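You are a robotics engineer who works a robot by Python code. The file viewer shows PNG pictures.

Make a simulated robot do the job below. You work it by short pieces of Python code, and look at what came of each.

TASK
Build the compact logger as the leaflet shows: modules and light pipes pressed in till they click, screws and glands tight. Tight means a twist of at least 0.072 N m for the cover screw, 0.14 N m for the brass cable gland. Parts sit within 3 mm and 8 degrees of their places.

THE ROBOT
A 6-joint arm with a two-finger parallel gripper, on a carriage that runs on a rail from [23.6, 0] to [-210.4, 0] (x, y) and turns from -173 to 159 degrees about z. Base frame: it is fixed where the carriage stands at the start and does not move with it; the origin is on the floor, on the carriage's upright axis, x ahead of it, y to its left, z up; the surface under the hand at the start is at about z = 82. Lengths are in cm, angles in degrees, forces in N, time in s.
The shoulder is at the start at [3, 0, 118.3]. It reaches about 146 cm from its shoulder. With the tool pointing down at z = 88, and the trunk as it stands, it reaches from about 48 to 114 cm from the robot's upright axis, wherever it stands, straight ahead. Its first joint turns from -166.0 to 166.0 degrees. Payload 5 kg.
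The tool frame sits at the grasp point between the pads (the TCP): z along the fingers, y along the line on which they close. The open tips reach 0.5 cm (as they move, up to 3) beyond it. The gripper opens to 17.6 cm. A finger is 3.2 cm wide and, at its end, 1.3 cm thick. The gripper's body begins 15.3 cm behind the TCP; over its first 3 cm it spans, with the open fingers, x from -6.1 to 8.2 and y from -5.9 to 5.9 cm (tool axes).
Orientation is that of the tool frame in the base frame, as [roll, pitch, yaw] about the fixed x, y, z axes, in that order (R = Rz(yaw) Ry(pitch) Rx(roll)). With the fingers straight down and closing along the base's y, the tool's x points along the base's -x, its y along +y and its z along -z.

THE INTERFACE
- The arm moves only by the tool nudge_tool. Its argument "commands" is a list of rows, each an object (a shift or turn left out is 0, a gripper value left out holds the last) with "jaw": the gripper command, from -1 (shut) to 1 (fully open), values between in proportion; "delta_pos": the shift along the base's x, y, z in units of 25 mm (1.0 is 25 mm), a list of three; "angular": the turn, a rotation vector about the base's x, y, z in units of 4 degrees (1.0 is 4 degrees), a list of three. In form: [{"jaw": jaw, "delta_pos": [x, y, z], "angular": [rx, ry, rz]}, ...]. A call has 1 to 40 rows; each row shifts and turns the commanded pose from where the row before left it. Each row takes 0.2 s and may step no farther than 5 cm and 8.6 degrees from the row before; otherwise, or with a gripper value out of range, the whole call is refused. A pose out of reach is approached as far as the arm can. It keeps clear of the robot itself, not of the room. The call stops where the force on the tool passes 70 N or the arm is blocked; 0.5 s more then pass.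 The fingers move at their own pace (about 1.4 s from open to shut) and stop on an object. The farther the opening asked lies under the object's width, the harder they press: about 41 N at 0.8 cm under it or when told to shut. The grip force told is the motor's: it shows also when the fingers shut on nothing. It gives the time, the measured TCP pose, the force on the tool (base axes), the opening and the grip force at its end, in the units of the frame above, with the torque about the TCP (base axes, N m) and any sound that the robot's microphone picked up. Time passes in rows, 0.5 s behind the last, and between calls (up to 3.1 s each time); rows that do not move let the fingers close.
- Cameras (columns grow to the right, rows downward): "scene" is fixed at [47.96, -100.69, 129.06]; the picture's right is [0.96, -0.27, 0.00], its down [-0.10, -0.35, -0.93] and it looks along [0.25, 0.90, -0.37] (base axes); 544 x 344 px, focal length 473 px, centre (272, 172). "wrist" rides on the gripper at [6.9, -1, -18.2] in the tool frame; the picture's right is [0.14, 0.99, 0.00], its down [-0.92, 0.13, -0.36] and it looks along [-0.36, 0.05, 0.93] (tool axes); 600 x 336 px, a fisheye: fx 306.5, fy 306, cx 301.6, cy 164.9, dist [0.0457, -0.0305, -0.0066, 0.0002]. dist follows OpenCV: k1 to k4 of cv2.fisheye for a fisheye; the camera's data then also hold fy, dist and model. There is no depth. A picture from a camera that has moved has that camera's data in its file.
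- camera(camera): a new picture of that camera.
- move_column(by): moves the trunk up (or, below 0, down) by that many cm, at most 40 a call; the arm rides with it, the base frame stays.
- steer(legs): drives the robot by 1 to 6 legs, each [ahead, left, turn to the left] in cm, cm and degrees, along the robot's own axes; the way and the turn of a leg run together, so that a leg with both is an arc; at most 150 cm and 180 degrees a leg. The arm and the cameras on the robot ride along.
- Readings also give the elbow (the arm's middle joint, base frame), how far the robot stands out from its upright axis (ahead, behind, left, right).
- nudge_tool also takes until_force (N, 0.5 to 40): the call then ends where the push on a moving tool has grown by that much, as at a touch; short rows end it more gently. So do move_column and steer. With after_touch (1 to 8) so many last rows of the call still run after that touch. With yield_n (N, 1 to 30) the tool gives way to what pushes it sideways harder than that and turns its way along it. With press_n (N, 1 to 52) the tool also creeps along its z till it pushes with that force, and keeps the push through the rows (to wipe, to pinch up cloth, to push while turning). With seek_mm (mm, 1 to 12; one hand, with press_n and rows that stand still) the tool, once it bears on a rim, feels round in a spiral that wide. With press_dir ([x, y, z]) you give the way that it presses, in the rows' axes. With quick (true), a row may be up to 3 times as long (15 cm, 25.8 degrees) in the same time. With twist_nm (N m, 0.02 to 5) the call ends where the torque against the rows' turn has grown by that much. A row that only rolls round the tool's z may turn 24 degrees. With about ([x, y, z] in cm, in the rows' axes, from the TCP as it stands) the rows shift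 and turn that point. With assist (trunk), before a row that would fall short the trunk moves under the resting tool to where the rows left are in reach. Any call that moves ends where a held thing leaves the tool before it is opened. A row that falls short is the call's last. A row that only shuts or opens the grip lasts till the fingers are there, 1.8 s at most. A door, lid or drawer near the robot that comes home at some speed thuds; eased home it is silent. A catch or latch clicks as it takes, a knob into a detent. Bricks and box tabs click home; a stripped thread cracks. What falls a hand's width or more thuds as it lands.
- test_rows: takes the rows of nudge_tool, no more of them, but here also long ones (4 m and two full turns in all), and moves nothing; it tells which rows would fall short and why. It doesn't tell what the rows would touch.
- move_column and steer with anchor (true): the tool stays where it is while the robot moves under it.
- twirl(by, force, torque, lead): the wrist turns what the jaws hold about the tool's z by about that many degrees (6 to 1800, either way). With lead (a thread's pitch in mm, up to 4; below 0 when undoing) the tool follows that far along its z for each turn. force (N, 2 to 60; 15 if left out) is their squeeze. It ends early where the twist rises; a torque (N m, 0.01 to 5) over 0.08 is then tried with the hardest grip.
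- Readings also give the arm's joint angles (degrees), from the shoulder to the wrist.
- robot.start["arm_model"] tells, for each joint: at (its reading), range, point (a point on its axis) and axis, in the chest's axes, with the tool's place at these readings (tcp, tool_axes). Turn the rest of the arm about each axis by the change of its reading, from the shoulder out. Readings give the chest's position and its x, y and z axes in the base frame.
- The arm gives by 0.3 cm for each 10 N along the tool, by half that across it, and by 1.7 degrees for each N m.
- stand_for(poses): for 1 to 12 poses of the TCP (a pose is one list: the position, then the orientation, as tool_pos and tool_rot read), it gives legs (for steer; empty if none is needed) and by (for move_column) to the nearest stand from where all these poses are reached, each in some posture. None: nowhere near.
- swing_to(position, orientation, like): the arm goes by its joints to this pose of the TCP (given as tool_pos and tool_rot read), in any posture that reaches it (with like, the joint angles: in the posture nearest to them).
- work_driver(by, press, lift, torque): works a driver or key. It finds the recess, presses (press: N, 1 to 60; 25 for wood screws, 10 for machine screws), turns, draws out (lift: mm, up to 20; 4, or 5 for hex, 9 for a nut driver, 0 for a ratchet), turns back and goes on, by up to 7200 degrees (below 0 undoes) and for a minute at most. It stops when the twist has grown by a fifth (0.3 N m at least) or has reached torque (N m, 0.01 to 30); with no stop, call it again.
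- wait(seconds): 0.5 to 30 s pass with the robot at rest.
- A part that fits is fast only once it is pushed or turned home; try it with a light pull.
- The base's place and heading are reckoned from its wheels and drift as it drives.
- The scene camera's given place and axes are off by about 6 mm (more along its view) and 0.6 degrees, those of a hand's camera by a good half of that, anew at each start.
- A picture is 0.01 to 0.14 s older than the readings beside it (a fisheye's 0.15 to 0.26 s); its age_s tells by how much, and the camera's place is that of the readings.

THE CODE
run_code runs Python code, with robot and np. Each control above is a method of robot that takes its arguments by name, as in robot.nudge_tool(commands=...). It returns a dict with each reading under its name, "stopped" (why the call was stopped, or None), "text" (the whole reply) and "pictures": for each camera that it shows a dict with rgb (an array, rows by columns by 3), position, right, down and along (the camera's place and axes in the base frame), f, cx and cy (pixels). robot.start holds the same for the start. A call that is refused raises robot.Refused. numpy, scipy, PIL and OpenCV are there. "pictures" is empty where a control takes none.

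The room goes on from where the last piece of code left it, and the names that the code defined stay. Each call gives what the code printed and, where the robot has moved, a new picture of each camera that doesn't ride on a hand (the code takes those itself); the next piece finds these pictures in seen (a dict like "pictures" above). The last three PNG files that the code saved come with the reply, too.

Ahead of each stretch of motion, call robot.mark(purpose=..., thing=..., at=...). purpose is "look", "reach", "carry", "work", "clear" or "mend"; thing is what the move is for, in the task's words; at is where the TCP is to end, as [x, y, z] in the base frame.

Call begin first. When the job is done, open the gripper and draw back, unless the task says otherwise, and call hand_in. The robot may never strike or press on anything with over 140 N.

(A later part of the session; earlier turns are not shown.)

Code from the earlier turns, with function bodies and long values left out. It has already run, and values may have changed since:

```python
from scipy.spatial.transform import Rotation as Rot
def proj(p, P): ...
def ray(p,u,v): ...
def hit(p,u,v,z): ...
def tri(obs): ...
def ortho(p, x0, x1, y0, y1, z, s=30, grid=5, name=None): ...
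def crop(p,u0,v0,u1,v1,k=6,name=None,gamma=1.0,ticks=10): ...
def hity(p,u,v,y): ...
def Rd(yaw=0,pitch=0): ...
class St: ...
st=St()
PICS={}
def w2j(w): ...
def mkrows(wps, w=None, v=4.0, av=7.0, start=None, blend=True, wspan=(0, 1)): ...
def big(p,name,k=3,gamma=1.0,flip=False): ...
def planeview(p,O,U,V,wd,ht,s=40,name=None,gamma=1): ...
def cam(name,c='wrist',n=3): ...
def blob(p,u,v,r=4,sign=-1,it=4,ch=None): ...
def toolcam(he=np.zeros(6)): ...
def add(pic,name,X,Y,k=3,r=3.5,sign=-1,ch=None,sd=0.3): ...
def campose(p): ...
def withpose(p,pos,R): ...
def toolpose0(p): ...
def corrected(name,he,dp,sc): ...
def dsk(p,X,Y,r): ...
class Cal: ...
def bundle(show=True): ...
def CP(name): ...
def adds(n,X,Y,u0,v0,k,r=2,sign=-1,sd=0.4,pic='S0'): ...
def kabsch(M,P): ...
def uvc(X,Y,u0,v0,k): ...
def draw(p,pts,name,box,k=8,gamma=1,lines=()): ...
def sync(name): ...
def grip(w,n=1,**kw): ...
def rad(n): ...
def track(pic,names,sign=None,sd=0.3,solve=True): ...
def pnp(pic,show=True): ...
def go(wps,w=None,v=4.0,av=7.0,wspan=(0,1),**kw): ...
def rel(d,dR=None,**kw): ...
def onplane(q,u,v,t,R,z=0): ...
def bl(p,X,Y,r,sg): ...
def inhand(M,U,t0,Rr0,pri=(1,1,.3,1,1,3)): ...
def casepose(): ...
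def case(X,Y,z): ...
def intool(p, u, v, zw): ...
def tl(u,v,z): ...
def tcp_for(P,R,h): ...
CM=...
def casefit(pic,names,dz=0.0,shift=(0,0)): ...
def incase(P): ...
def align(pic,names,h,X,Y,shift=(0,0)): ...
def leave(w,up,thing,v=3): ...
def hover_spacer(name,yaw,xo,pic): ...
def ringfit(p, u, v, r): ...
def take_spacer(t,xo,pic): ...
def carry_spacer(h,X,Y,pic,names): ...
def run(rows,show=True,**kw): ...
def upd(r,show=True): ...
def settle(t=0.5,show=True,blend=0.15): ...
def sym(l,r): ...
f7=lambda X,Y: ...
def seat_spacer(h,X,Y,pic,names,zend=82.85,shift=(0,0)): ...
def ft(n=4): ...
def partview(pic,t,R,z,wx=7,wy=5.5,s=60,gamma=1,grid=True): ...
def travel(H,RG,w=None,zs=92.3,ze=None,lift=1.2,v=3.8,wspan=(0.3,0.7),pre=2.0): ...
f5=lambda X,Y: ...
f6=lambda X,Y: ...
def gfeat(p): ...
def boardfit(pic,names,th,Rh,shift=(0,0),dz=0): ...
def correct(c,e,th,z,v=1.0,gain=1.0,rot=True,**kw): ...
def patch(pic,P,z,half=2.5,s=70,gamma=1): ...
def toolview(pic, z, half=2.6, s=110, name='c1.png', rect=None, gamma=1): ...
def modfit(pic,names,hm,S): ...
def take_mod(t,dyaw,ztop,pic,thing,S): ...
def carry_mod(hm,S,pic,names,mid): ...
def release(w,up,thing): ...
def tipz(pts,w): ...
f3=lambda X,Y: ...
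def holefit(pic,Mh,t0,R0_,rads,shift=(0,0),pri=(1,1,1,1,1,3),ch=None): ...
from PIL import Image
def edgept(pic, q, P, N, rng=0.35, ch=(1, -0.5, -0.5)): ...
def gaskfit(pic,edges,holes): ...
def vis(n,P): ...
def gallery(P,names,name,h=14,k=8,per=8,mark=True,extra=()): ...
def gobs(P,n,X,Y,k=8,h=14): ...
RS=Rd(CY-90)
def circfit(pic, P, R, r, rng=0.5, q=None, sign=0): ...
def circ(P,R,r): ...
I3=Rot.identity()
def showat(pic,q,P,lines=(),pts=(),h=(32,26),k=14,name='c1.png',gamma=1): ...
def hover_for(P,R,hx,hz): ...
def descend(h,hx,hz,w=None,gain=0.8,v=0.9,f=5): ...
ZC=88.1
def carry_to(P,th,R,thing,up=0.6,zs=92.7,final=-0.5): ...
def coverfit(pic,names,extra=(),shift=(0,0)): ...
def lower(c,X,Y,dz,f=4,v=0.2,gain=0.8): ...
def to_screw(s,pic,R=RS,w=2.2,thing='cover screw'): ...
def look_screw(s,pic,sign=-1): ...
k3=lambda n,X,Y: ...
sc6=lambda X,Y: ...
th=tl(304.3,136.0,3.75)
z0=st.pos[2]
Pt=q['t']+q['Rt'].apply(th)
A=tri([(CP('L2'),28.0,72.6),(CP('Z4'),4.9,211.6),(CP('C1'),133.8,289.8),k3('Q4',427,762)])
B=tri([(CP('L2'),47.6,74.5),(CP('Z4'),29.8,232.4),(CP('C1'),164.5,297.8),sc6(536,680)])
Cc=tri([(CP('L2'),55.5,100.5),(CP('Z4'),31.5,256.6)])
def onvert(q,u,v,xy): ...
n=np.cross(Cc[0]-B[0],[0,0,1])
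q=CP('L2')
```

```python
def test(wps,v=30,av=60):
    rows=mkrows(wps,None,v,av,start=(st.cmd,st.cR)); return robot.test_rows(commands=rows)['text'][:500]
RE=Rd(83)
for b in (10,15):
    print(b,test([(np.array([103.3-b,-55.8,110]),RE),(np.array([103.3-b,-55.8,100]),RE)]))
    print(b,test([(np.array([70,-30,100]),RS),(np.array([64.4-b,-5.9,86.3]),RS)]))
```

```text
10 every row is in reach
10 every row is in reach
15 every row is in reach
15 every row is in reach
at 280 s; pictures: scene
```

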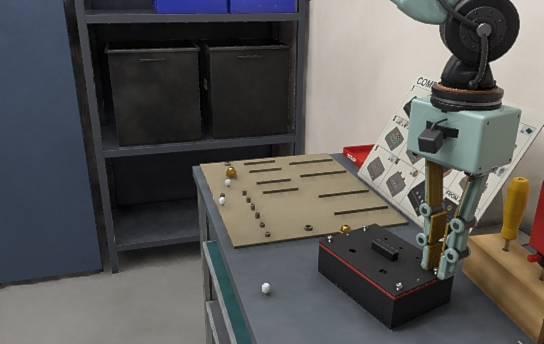

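```python
robot.mark(purpose='reach',thing='electric driver',at=[103.3,-55.8,101.0])
c=st.cmd.copy()
go([(c+[0,0,2.2],st.cR),(np.array([89.6,-51,101]),Rd(40)),(np.array([89.3,-55.8,109.0]),RE)],w=6.5,v=3.5,wspan=(0.3,0.9)); settle()
cam('R0'); big(PICS['R0'],'c1.png',gamma=.8)
```

```text
t 283.1 pos [89.44, -55.74, 109.2] rot [-179.7, 0.5, -96.7] F [1.1, -0.9, 0.6] M [0.02, 0.0, 0.02] w 6.46 gf 0.0 stop  []
t 283.6 pos [89.3, -55.93, 108.94] rot [-179.8, 0.3, -96.9] F [-0.1, 0.7, -1.1] M [-0.01, -0.01, 0.03] w 6.44 gf 0.0 stop  ['mean force: [0.3, -0.37, 0.11]']
at 284 s; pictures: scene, c1.png
```

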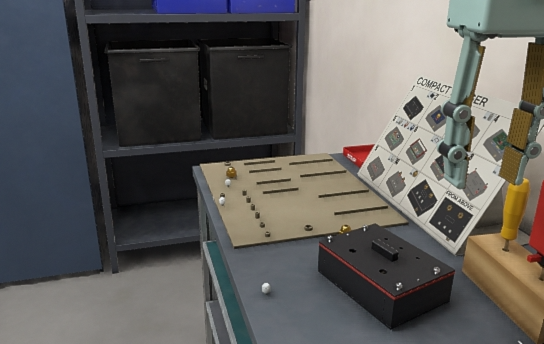

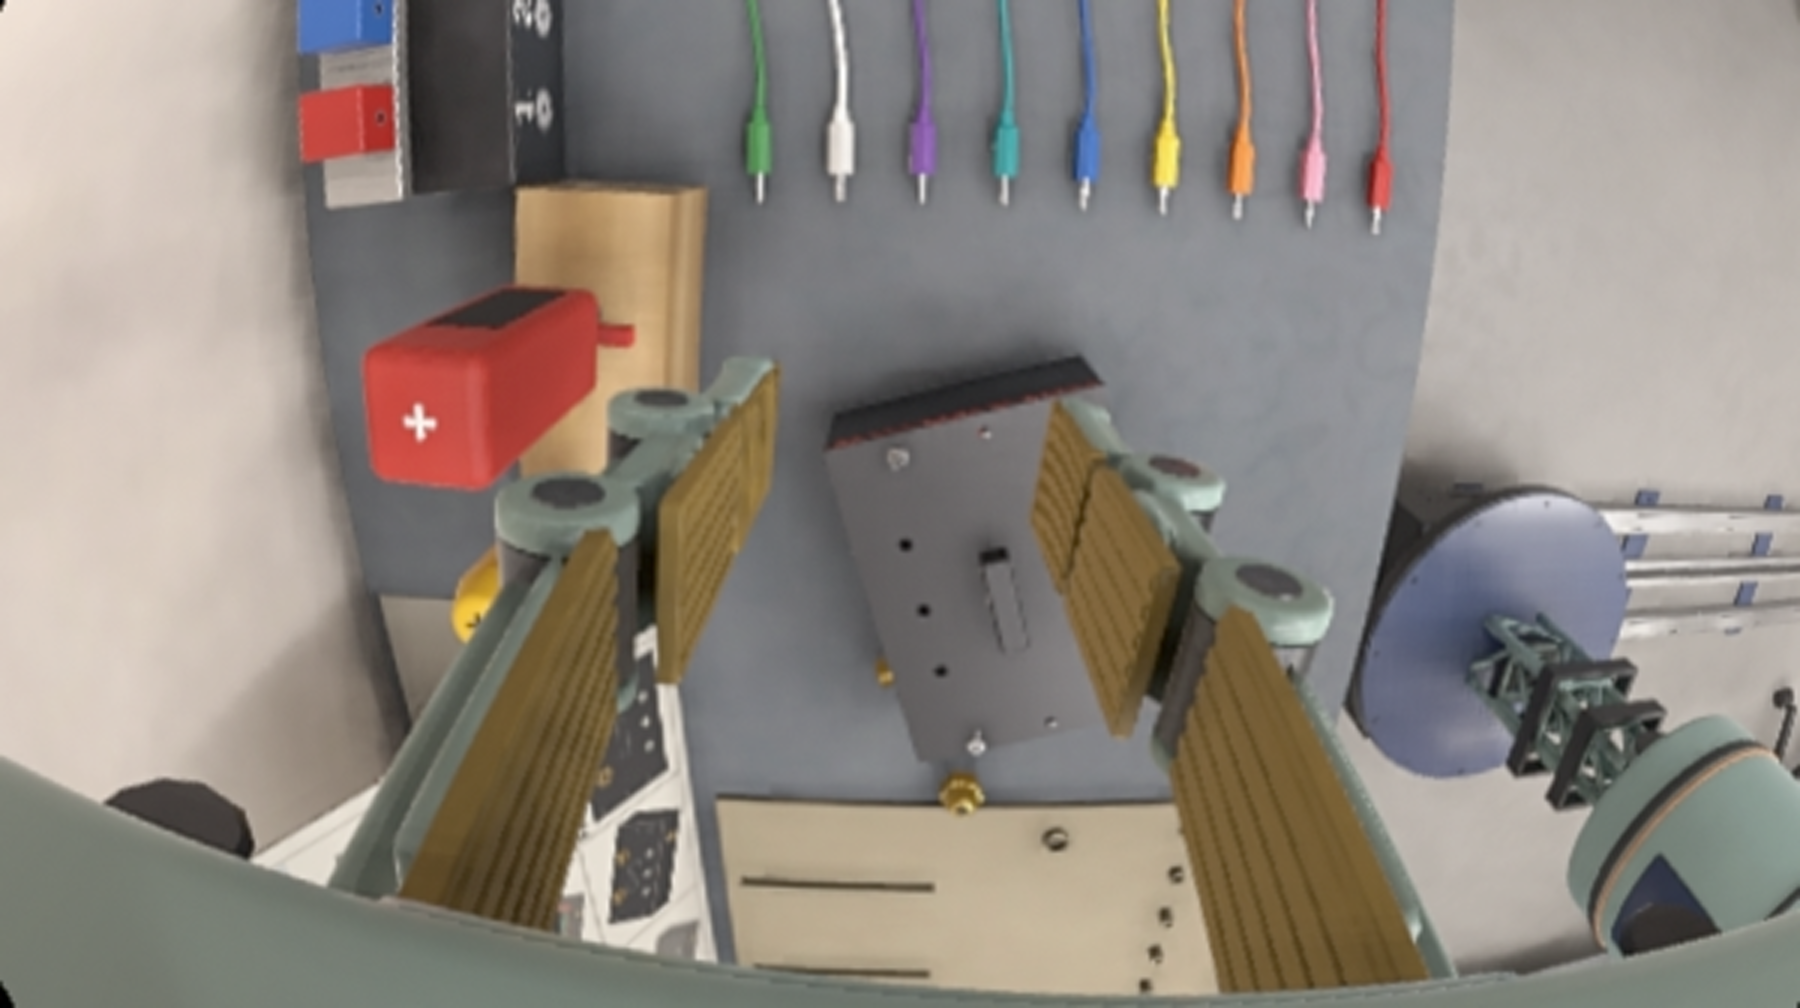

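```python
q=CP('R0'); u,v=blob(PICS['R0'],420/3-.33,422/3-.33,8,1,ch=(0,.5,.5)); top=onvert(q,u,v,(103.3,-55.75)); print(u,v,top); OBS_top=[(q,u,v)]
if top[2]<105.0:
    r=upd(robot.steer(legs=[[14,0,0]])); print(r['text']); st.cmd=st.pos.copy(); settle()
    cam('R1'); big(PICS['R1'],'c1.png',gamma=.8)
```

```text
139.43363537986033 140.27956207408596 [103.283 -55.716 104.383]
t 285.1 pos [103.83, -55.46, 108.99] rot [-179.8, 0.3, -96.4] F [0.0, 0.3, -0.4] M [0.03, 0.02, 0.04] w 6.44 gf 0.0 stop  []
t: 285.1
tool_pos: [103.83, -55.46, 108.99]
tool_rot: [-179.8, 0.3, -96.4]
ft_force: [0.0, 0.3, -0.4]
moment: [0.03, 0.02, 0.04]
grip_width: 6.44
grip_force: 0.0
joint angles: [33.0, 56.0, 0.0, 50.1, 0.4, 73.9, -116.3]
elbow: [64.42, -30.55, 150.78]
trunk travel left (down, up): [-15.0, 20.0]
robot x, y, heading: [14.48, 0.06, 0.4]
stands out: [95.6, 247.7, 35.2, 64.8]
chest position: [14.25, 0.03, 118.27]
chest axes: [[1.0, 0.0041, -0.0001], [-0.0041, 1.0, 0.0], [0.0001, 0.0, 1.0]]
t 285.7 pos [103.88, -55.46, 109.01] rot [-179.7, 0.3, -96.4] F [0.0, -0.7, 0.2] M [0.03, -0.02, 0.0] w 6.44 gf 0.1 stop  ['mean force: [-0.4, -0.24, -0.13]']
at 286 s; pictures: scene, c1.png
```

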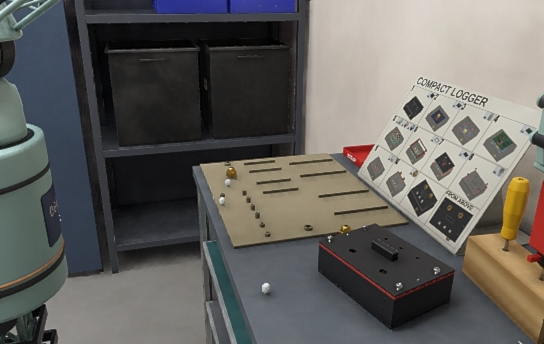

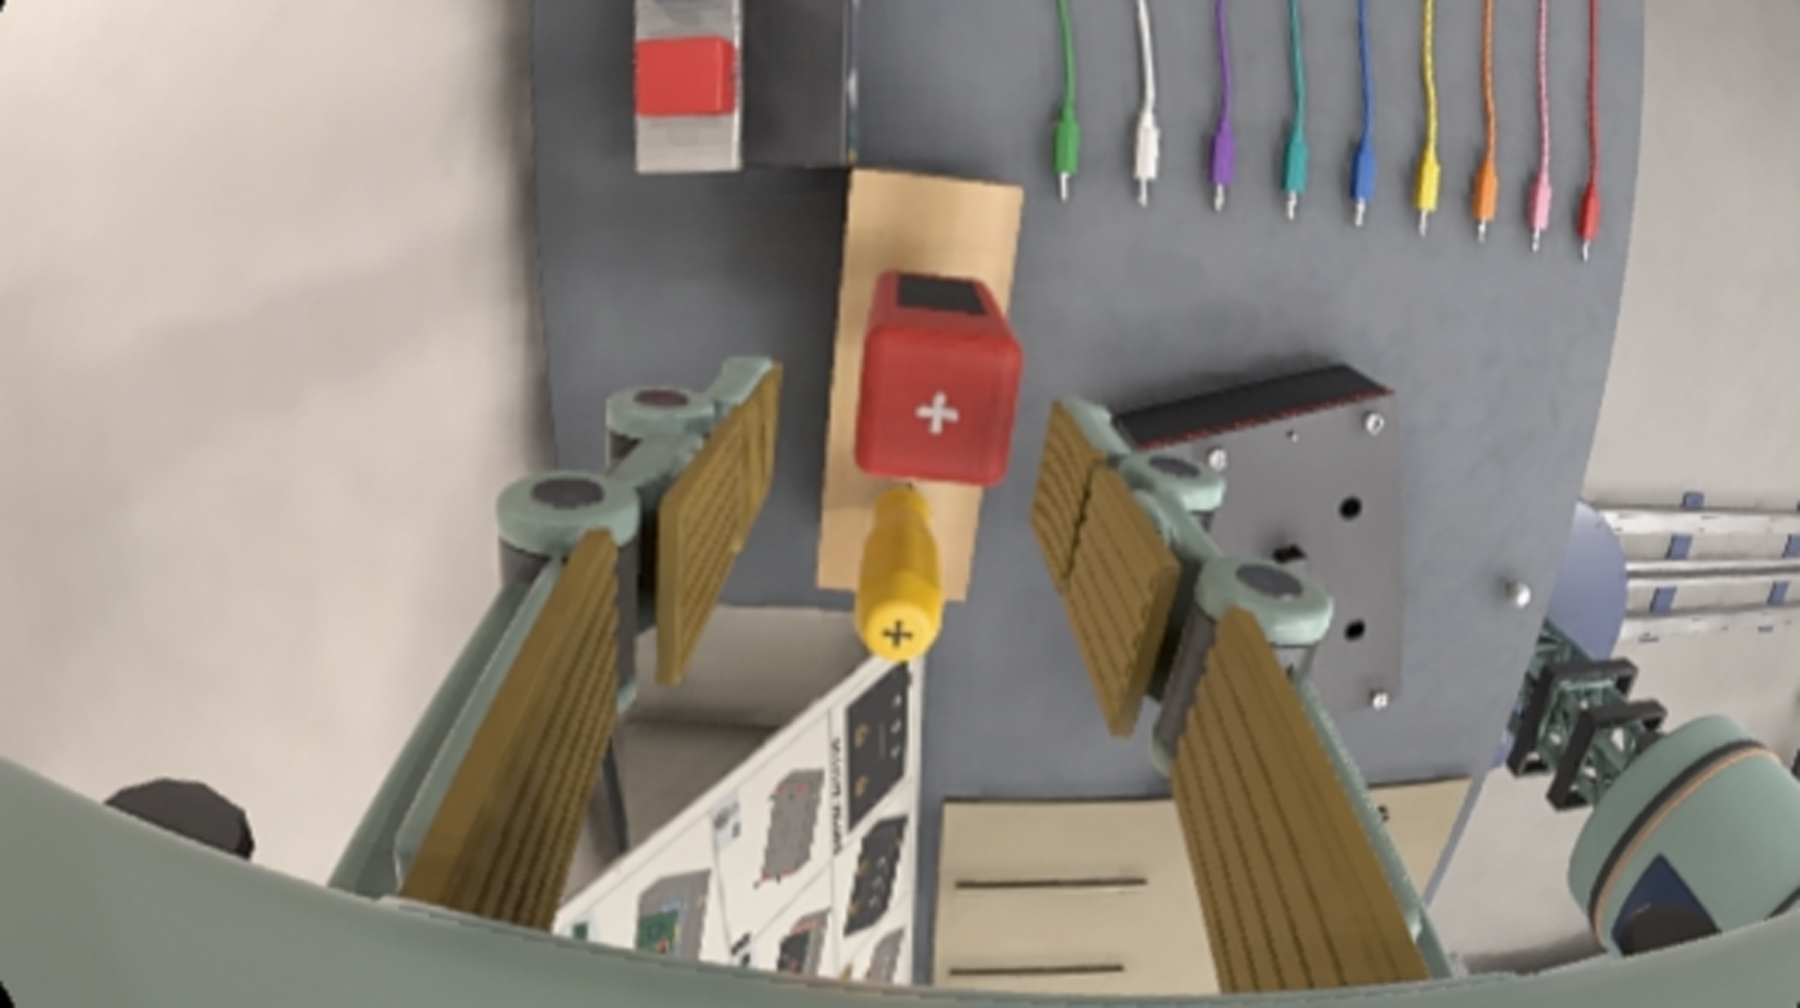

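```python
q=CP('R1'); u,v=blob(PICS['R1'],312,137.5,9,1,ch=(0,.5,.5)); print(u,v,tri(OBS_top+[(q,u,v)]))
for n in ('G1','G2'):
    X=case(*CM[n]); a,b=proj(q,X); a,b=blob(PICS['R1'],a,b,7,-1); print(n,hit(q,a,b,ZC)-X)
Pt=hit(q,u,v,104.35); ht=q['Rt'].inv().apply(Pt-q['t']); print(Pt,ht)
def box(c,yaw,hx,hy,dz): 
    R=Rot.from_euler('z',yaw,degrees=True); return [c+R.apply([i*hx,j*hy,dz]) for i,j in ((1,1),(1,-1),(-1,-1),(-1,1),(1,1))]
L=[box(Pt,-6.5,2.0,1.8,-0.3),box(Pt,-6.5,2.0,1.8,-10.2)]
draw(q,[Pt],'c1.png',(270,75,355,175),k=10,lines=L)
draw(CP('R0'),[Pt],'c2.png',(110,85,220,175),k=10,lines=L)
```

```text
312.0902542841711 137.24827831925174 (array([103.243, -55.679, 104.464]), [array([0.01, 0.71]), array([ 0.  , -0.77])])
G1 [-0.034  0.003  0.   ]
G2 [-0.016 -0.008  0.   ]
[103.237 -55.583 104.35 ] [0.334 0.746 4.629]
at 286 s; pictures: c1.png, c2.png
```

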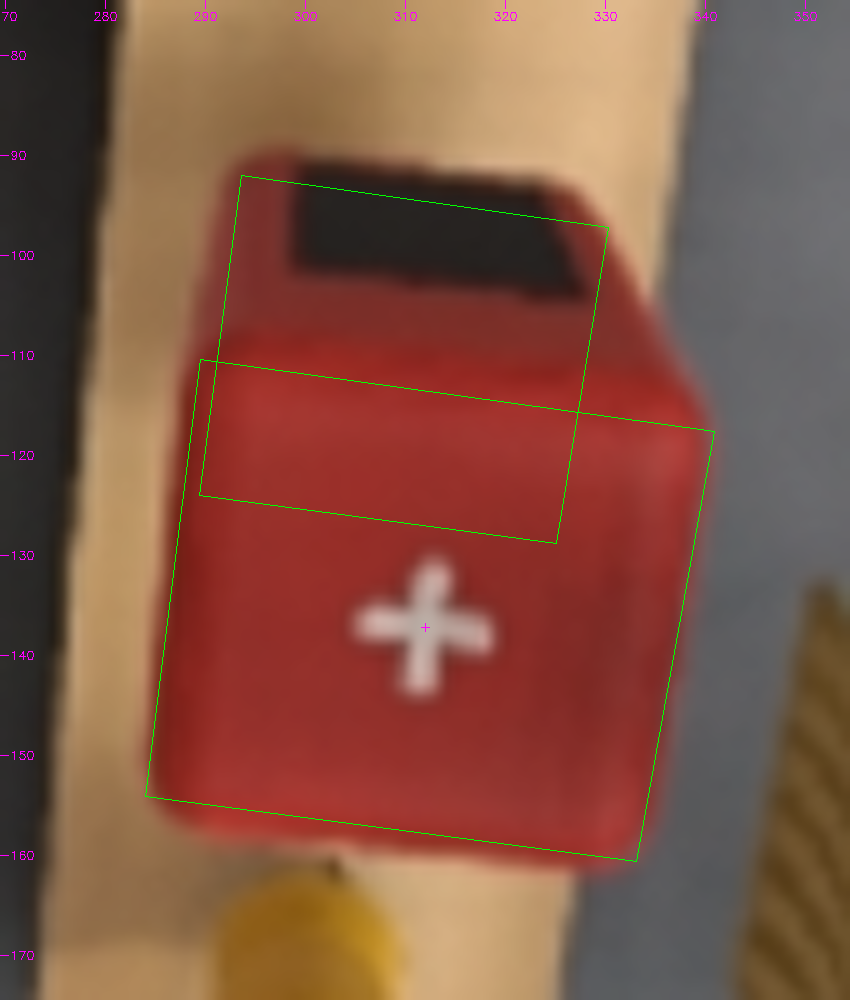

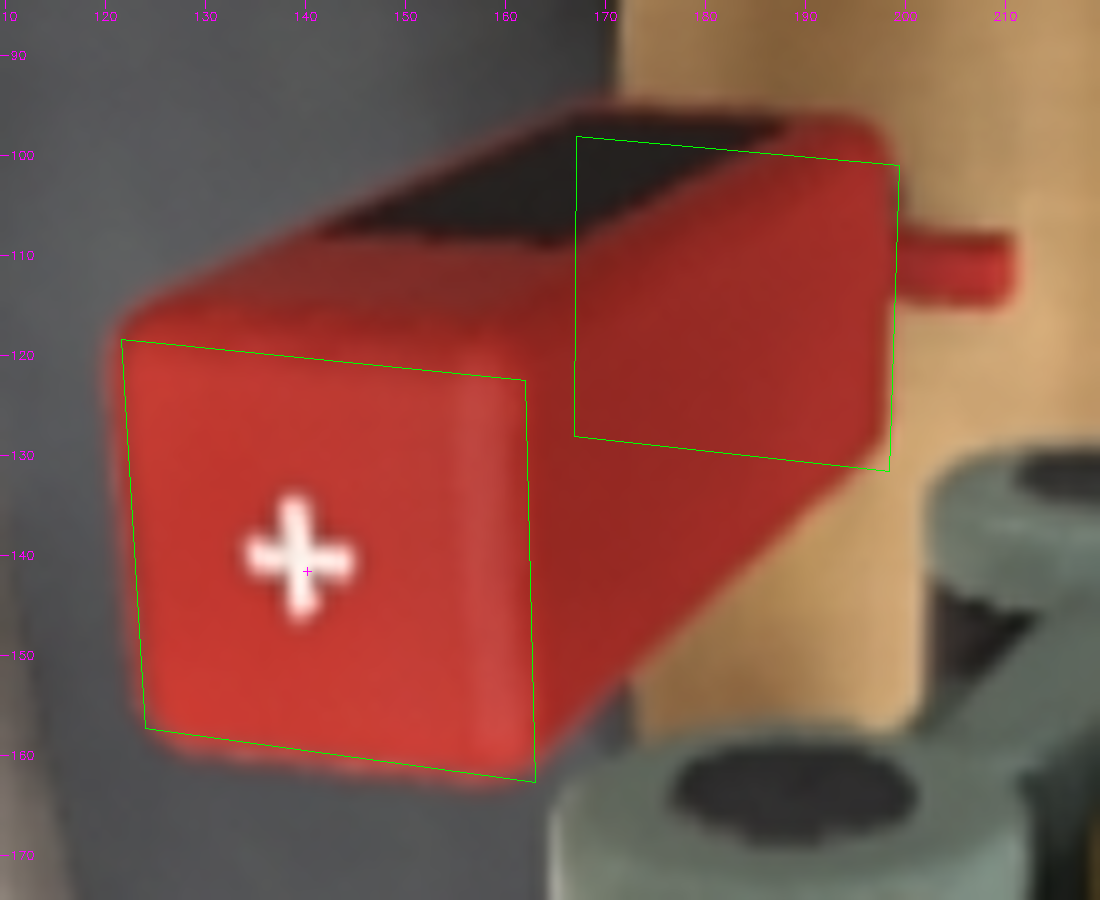

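```python
ED=np.array([103.24,-55.64,104.45]); RE=Rd(85.2)
st.cR=st.R
go([(np.r_[ED[:2],107.6],RE),(np.r_[ED[:2],99.7],RE)],w=5.8,v=2.2,wspan=(0.5,1)); settle()
cam('R2'); q=CP('R2'); u,v=proj(q,ED); u,v=blob(PICS['R2'],u,v,15,1,ch=(0,.5,.5)); Pt=hit(q,u,v,ED[2]); ht=q['Rt'].inv().apply(Pt-q['t']); print(Pt,ht)
L=[box(Pt,-4.8,2.0,2.0,-0.3),box(Pt,-4.8,2.0,2.0,-10.3)]
draw(q,[Pt],'c1.png',(225,80,385,280),k=6,lines=L)
```

```text
t 288.0 pos [103.33, -55.63, 99.68] rot [179.9, 0.1, -94.9] F [0.3, 0.4, 0.0] M [0.01, -0.03, -0.02] w 5.75 gf 0.2 stop  []
t 288.5 pos [103.34, -55.63, 99.69] rot [179.9, 0.1, -94.9] F [-0.2, 0.1, -0.2] M [0.02, -0.01, 0.01] w 5.75 gf 0.0 stop  ['mean force: [0.12, -0.18, 0.18]']
[103.277 -55.61  104.45 ] [ 0.054  0.173 -4.724]
at 289 s; pictures: scene, c1.png
```

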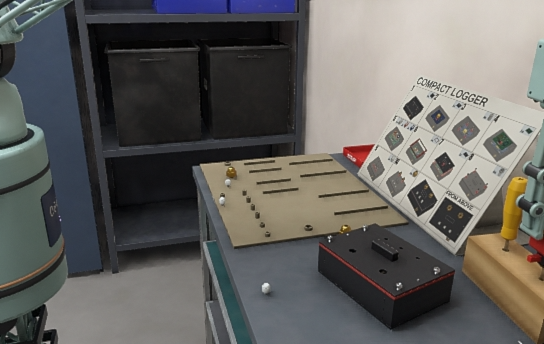

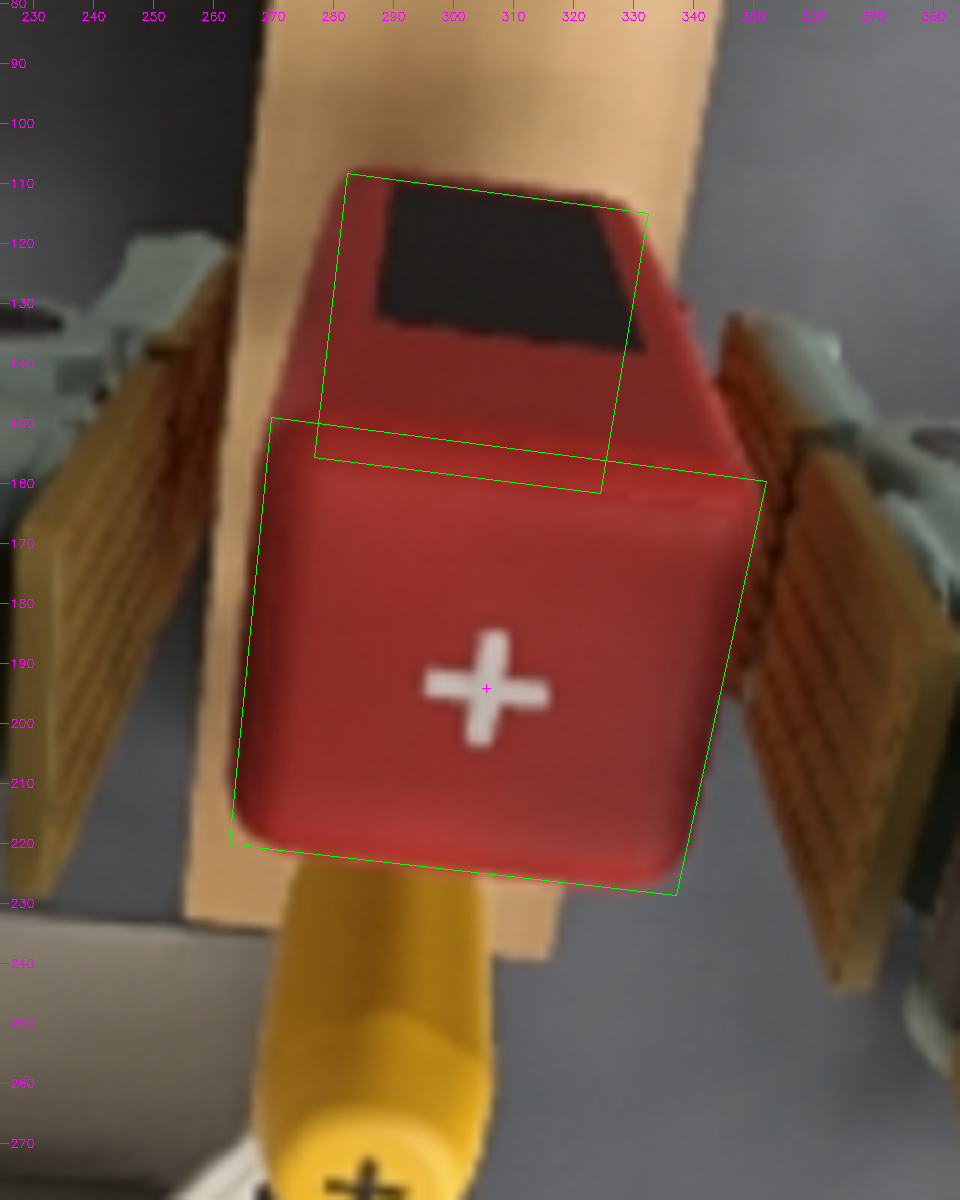

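```python
d=st.R.apply([0.02,0.12,0])
run([dict(jaw=w2j(4.6),delta_pos=(d/2.5).tolist(),angular=[0,0,0])],show=False); grip(0.0); settle()
cam('R3'); q=CP('R3'); u,v=proj(q,ED); u,v=blob(PICS['R3'],u,v,15,1,ch=(0,.5,.5)); Pt=hit(q,u,v,ED[2]); ht=q['Rt'].inv().apply(Pt-q['t']); print(u,v,Pt,ht)
HOME=(st.pos.copy(),st.R,st.cmd.copy(),st.cR)
L=[box(Pt,-4.8,2.0,2.0,-0.3),box(Pt,-4.8,2.0,2.0,-10.3)]
draw(q,[Pt],'c1.png',(225,80,385,280),k=6,lines=L)
```

```text
t 290.4 pos [103.08, -55.63, 99.76] rot [180.0, 0.1, -94.9] F [1.3, 0.7, 0.1] M [0.0, 0.01, 0.02] w 4.19 gf 40.5 stop  ['mean force: [0.32, 0.28, -0.09]']
t 290.9 pos [103.08, -55.63, 99.76] rot [180.0, 0.1, -94.9] F [-1.0, 0.9, -0.2] M [0.0, 0.02, 0.02] w 4.19 gf 40.4 stop  ['mean force: [-0.04, 0.39, -0.37]']
305.9685182228077 195.6087243184833 [103.072 -55.575 104.45 ] [-0.008  0.2   -4.746]
at 291 s; pictures: scene, c1.png
```

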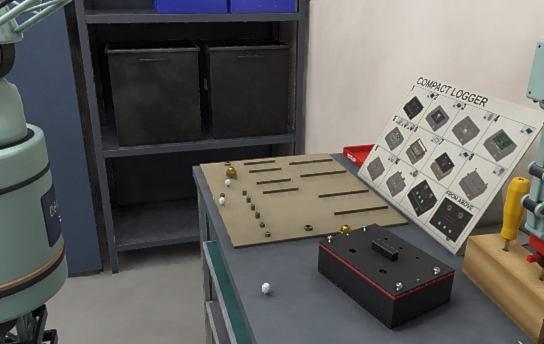

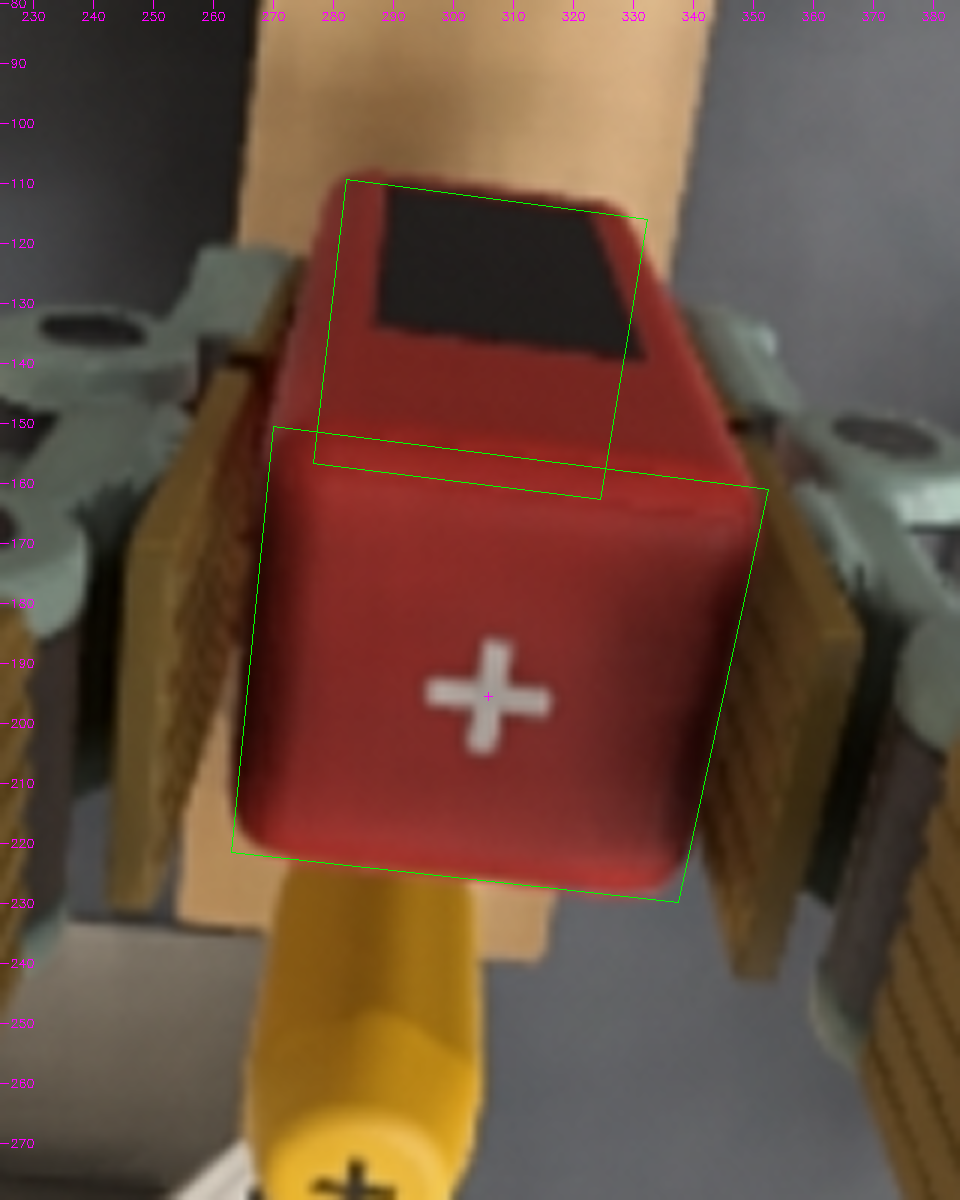

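```python
P4=case(*CM['h4']); robot.mark(purpose='carry',thing='electric driver to cover screw',at=[P4[0],P4[1],106.5])
c=st.cmd.copy()
go([(c+[0,0,8.6],st.cR),(c+[-2,1,9.3],st.cR),(np.r_[P4[0]+1.5,P4[1]-0.7,c[2]+9.2],st.cR),(np.r_[P4[:2],c[2]+8.6],st.cR)],v=2.5); settle()
cam('R4'); cam('R4s','scene',n=6); big(PICS['R4'],'c1.png',gamma=.8)
crop(PICS['R4s'],400,190,490,290,k=10,name='c2.png',gamma=0.7)
crop(PICS['R4'],275,80,345,135,k=16,name='c3.png',gamma=0.7)
```

```text
t 293.7 pos [89.99, -49.07, 108.46] rot [180.0, 0.2, -94.9] F [0.1, 1.1, -2.5] M [0.0, -0.04, 0.01] w 4.19 gf 40.1 stop  []
t 294.2 pos [90.04, -49.07, 108.43] rot [179.7, 0.2, -94.8] F [-0.5, -0.2, -3.1] M [0.03, -0.01, 0.0] w 4.19 gf 40.4 stop  ['mean force: [-0.08, -0.11, -2.69]']
at 294 s; pictures: scene, c1.png, c2.png, c3.png
```

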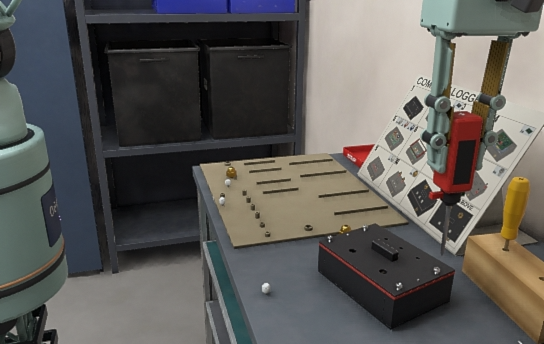

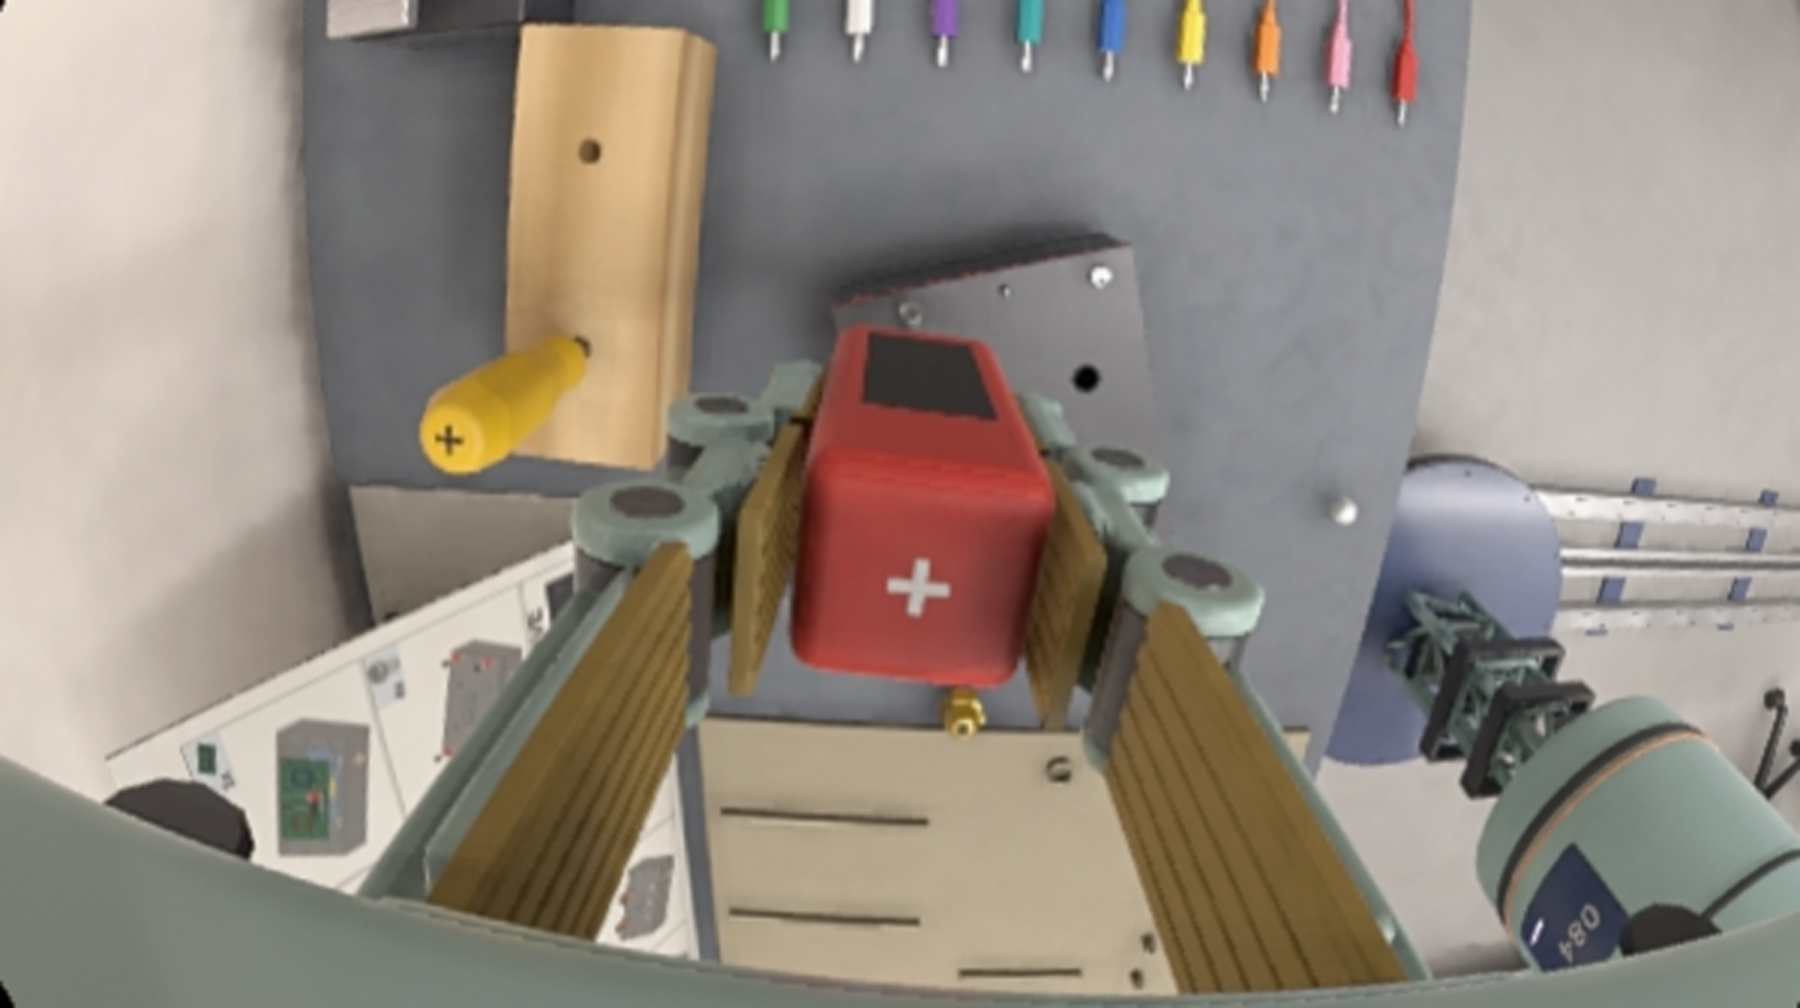

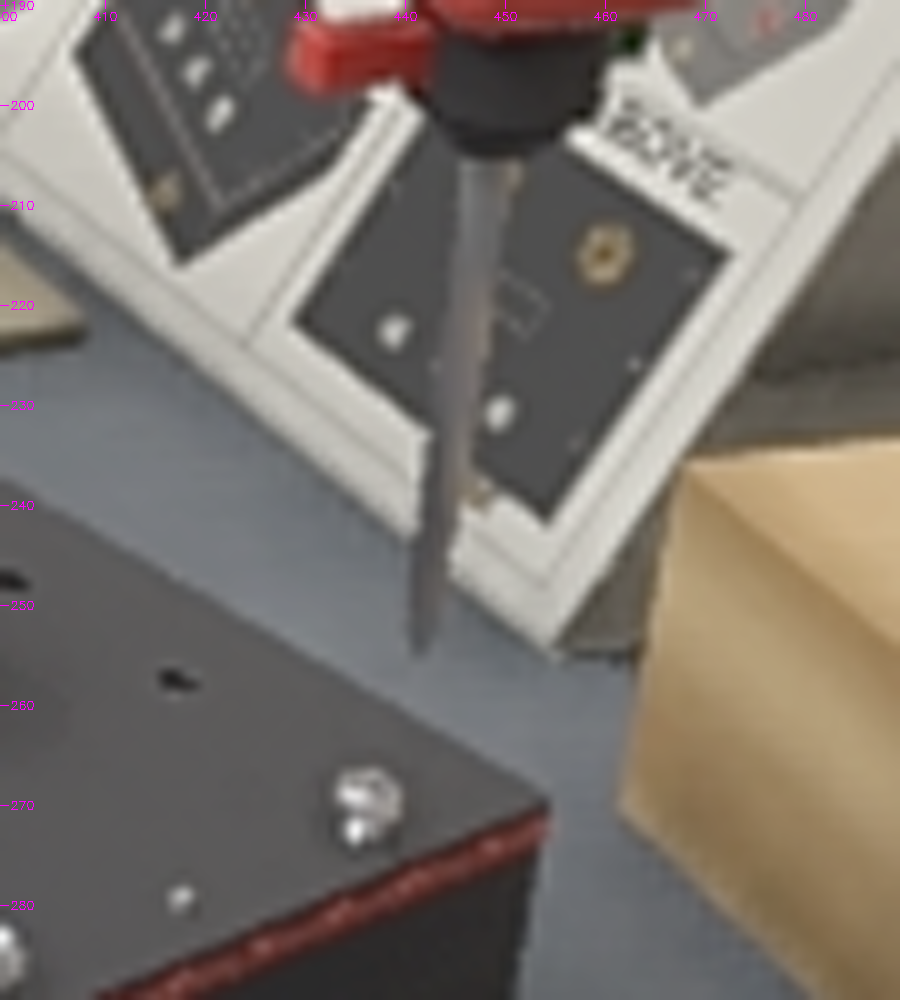

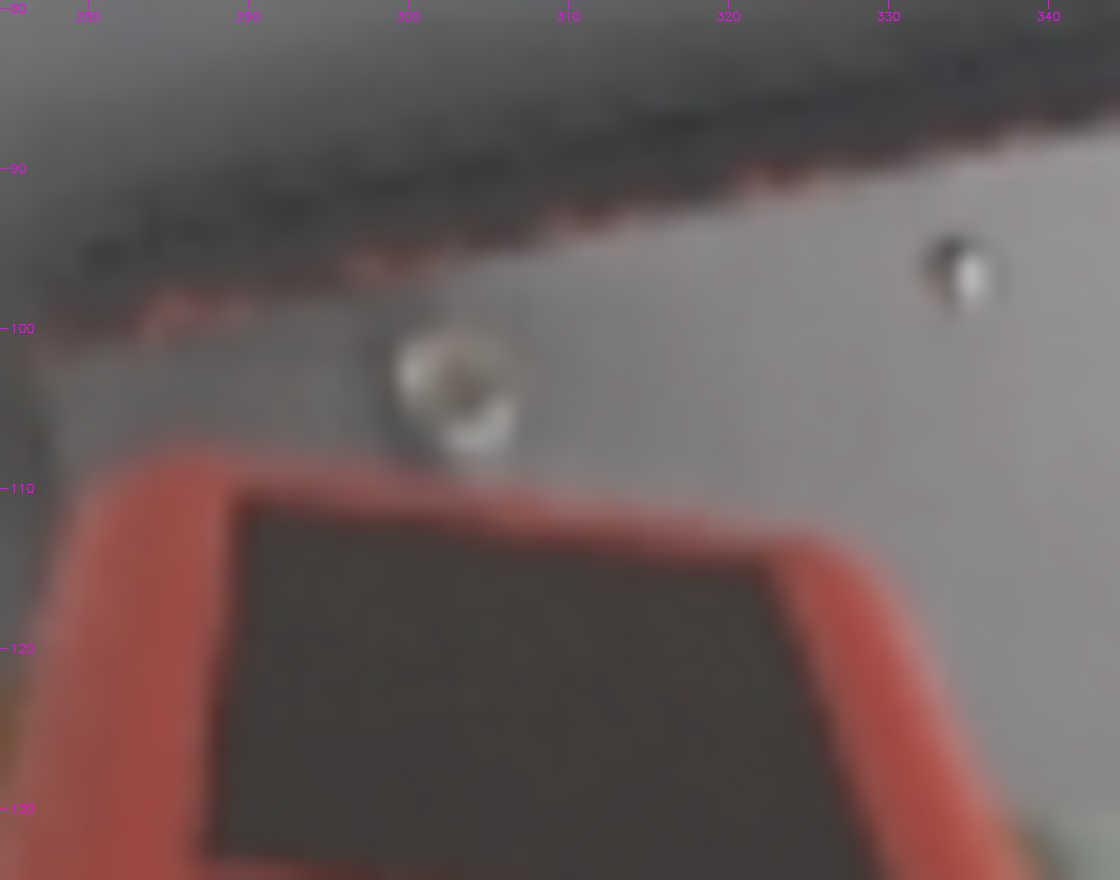

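```python
q=CP('R4'); qs=CP('R4s')
u,v=blob(PICS['R4'],589/3-.33,151/3-.33,6,-1); BH=hit(q,u,v,89.05); print('block hole',BH, 'in tool at home',CP('R3')['Rt'].inv().apply(BH-CP('R3')['t']))
# screw heads and features seen by the wrist camera
for n,uv,z in (('h4',(303.3,103.9),88.9),('h3',blob(PICS['R4'],366.8,91.7,5,1),88.9),('G2',blob(PICS['R4'],361.7,125.7,6.5,-1),ZC),('d2',(334.6,96.5),88.3)):
    print(n,incase(hit(q,*uv,z)),CM[n])
# scene camera residuals on the cover
for n,sg,r in (('G1',-1,5),('G2',-1,5),('L3',-1,3),('L2',-1,3),('L1',-1,3),('d2',1,2.2),('d1',1,2.2)):
    a=proj(qs,case(*CM[n])); b=blob(PICS['R4s'],*a,r,sg); print(n,np.array(b)-a)
print('h4 head',proj(qs,case(-8.1,-3.2,88.95)),proj(qs,case(-8.1,-3.2,88.1)))
for z in (15.5,16,16.5,17): print(z,proj(qs,q['t']+q['Rt'].apply([0,0,z])))
# shaft centre line by difference to an earlier scene picture
D=np.abs(PICS['R4s']['rgb'].astype(float)-PICS['V6s']['rgb'].astype(float)).sum(2)
for vv in (208,212,220,226,236,240,244,248,250,252,254,255,256): print(vv,D[vv,437:454].round().astype(int))
pp=[q['t']+q['Rt'].apply([0,0,z]) for z in np.arange(-4,17,1)]
draw(qs,pp,'c2.png',(420,110,490,285),k=7,gamma=.7)
```

```text
block hole [103.407 -55.623  89.05 ] in tool at home [ 0.062 -0.191 10.652]
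h4 [-8.094 -3.259 88.9  ] (-8.1, -3.2, 88.1)
h3 [-8.017  4.793 88.9  ] (-8.1, 4.8, 88.1)
G2 [-3.527  3.545 88.1  ] (-3.6, 3.6, 88.1)
d2 [-8.08   0.774 88.3  ] (-8.1, 0.8, 88.36)
G1 [ 0.06  -0.392]
G2 [-0.22 -0.92]
L3 [-0.21  -0.584]
L2 [-0.232 -0.598]
L1 [ 0.117 -0.475]
d2 [-0.37  -0.303]
d1 [-0.295  0.396]
h4 head [436.821 268.439] [436.054 273.17 ]
15.5 [440.878 244.641]
16 [440.391 247.532]
16.5 [439.906 250.408]
17 [439.424 253.27 ]
208 [ 6  1  2  3  1  1  3  5  9 99 28 52 47 62 12  9  5]
212 [ 1  2  0  1  1  0  0  1 22 93 85 72 66 28  2  2  4]
220 [ 5  3  4  2  5  7  3  6 67 83 83 45 33  6  6  6  8]
226 [  1   4   6   5   8  16  35 214 147  61 108  36   3   7  11   7  11]
236 [ 18  16  15  23  42 212 364 353 318  97   4  10   5   6   6   6   3]
240 [ 15   0  27  25  45 297 291 248 262  46  11  11  19  25  23  10   9]
244 [ 16  12  16  28 119 241 271 261  82  46  34  26  30  31  28  28  28]
248 [11 16 14  6 75 69 41 12 25 59 39 38 42 39 36 36 34]
250 [10 15 10 14 86 69 43 10  6  5  3 25 36 40 39 43 38]
252 [ 8  4 10 32 89 76 51 14  3  1  3  8  7 17 36 38 35]
254 [10  9 14  5 81 77 12  8  1  0  9 13 11 10  6 14 22]
255 [ 8  9  9  7 43 36  5  2  2  5  7  8 14  9 12 12 13]
256 [13 11  9  7  9 12 14  6  3 11  9 14 15  9 14 16 17]
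at 294 s; pictures: c2.png
```

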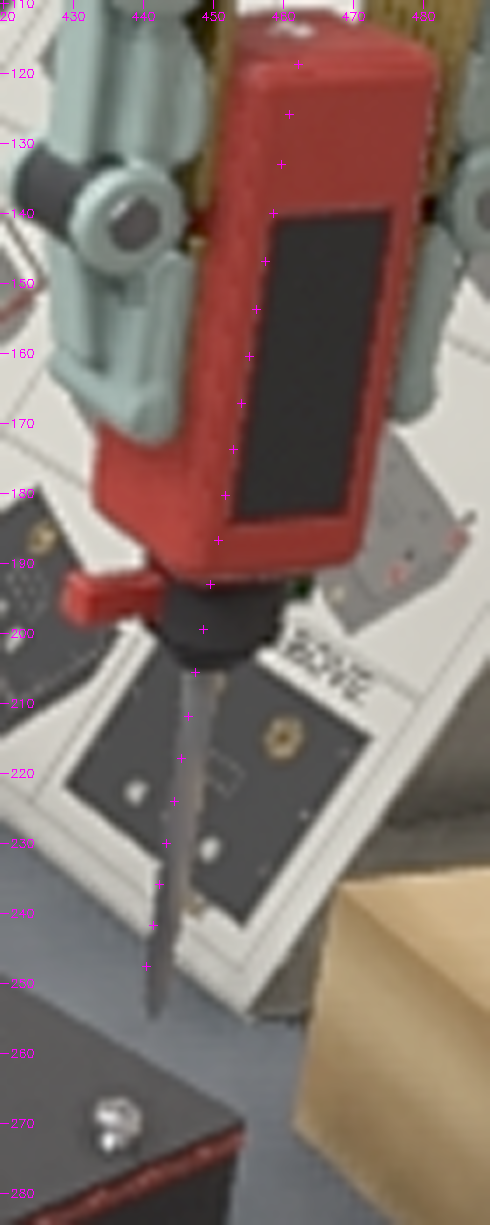

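```python
TIP=np.array([0.12,-0.42,17.45]); TOPC=np.array([-0.01,0.2,-4.75]); AX=(TIP-TOPC)/np.linalg.norm(TIP-TOPC)
def upright(Rt):
    a=Rt.apply(AX); b=np.array([0,0,-1.]); return Rot.from_rotvec(np.cross(a,b))
def tip_to(q,target,gain=1.0,rot=True,**kw):
    dR=upright(q['Rt']) if rot else I3
    tip=q['t']+q['Rt'].apply(TIP); off=q['Rt'].apply(TIP)
    d=(target-tip)*[gain,gain,1]+off-dR.apply(off)
    return st.cmd+d,dR*st.cR
robot.mark(purpose='work',thing='cover screw',at=[89.6,-49.1,106.0])
p,R=tip_to(q,case(-8.08,-3.24,89.55)); print(p-st.cmd,st.cmd-st.pos)
go([(p+[0,0,0.4],R),(p,R)],v=0.6,av=0.6); settle()
def tipcheck(pic,n,zh=88.9):
    cam(pic); cam(pic+'s','scene',n=6); q=CP(pic); qs=CP(pic+'s'); tip=q['t']+q['Rt'].apply(TIP); Hd=case(CM[n][0],CM[n][1],zh)
    print('tip',incase(tip),'head',CM[n][:2],'lean',np.degrees(upright(q['Rt']).as_rotvec()))
    u,v=proj(q,Hd).round().astype(int); draw(q,[tip],'a.png',(u-20,v-16,u+20,v+16),k=20,gamma=.7,lines=[circ(Hd,I3,.42)])
    u,v=proj(qs,Hd).round().astype(int); draw(qs,[tip,Hd],'b.png',(u-14,v-20,u+14,v+12),k=20,gamma=.7)
    Image.fromarray(np.hstack([np.array(Image.open('a.png')),np.array(Image.open('b.png'))])).save('c1.png'); import os; os.remove('a.png'); os.remove('b.png')
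    return q
q=tipcheck('R5','h4')
```

```text
[-0.167 -0.125 -1.445] [-0.172 -0.102 -0.104]
t 295.8 pos [89.68, -49.42, 106.82] rot [178.5, 0.2, -95.1] F [-0.4, 0.8, -3.7] M [0.01, -0.06, 0.0] w 4.19 gf 39.8 stop  []
t 296.3 pos [89.69, -49.42, 106.82] rot [178.5, 0.2, -95.1] F [0.1, 0.7, -3.8] M [-0.01, 0.01, 0.0] w 4.19 gf 40.2 stop  ['mean force: [0.07, -0.01, -3.45]']
tip [-8.195 -3.09  89.322] head (-8.1, -3.2) lean [0.102 0.148 0.   ]
at 296 s; pictures: scene, c1.png
```

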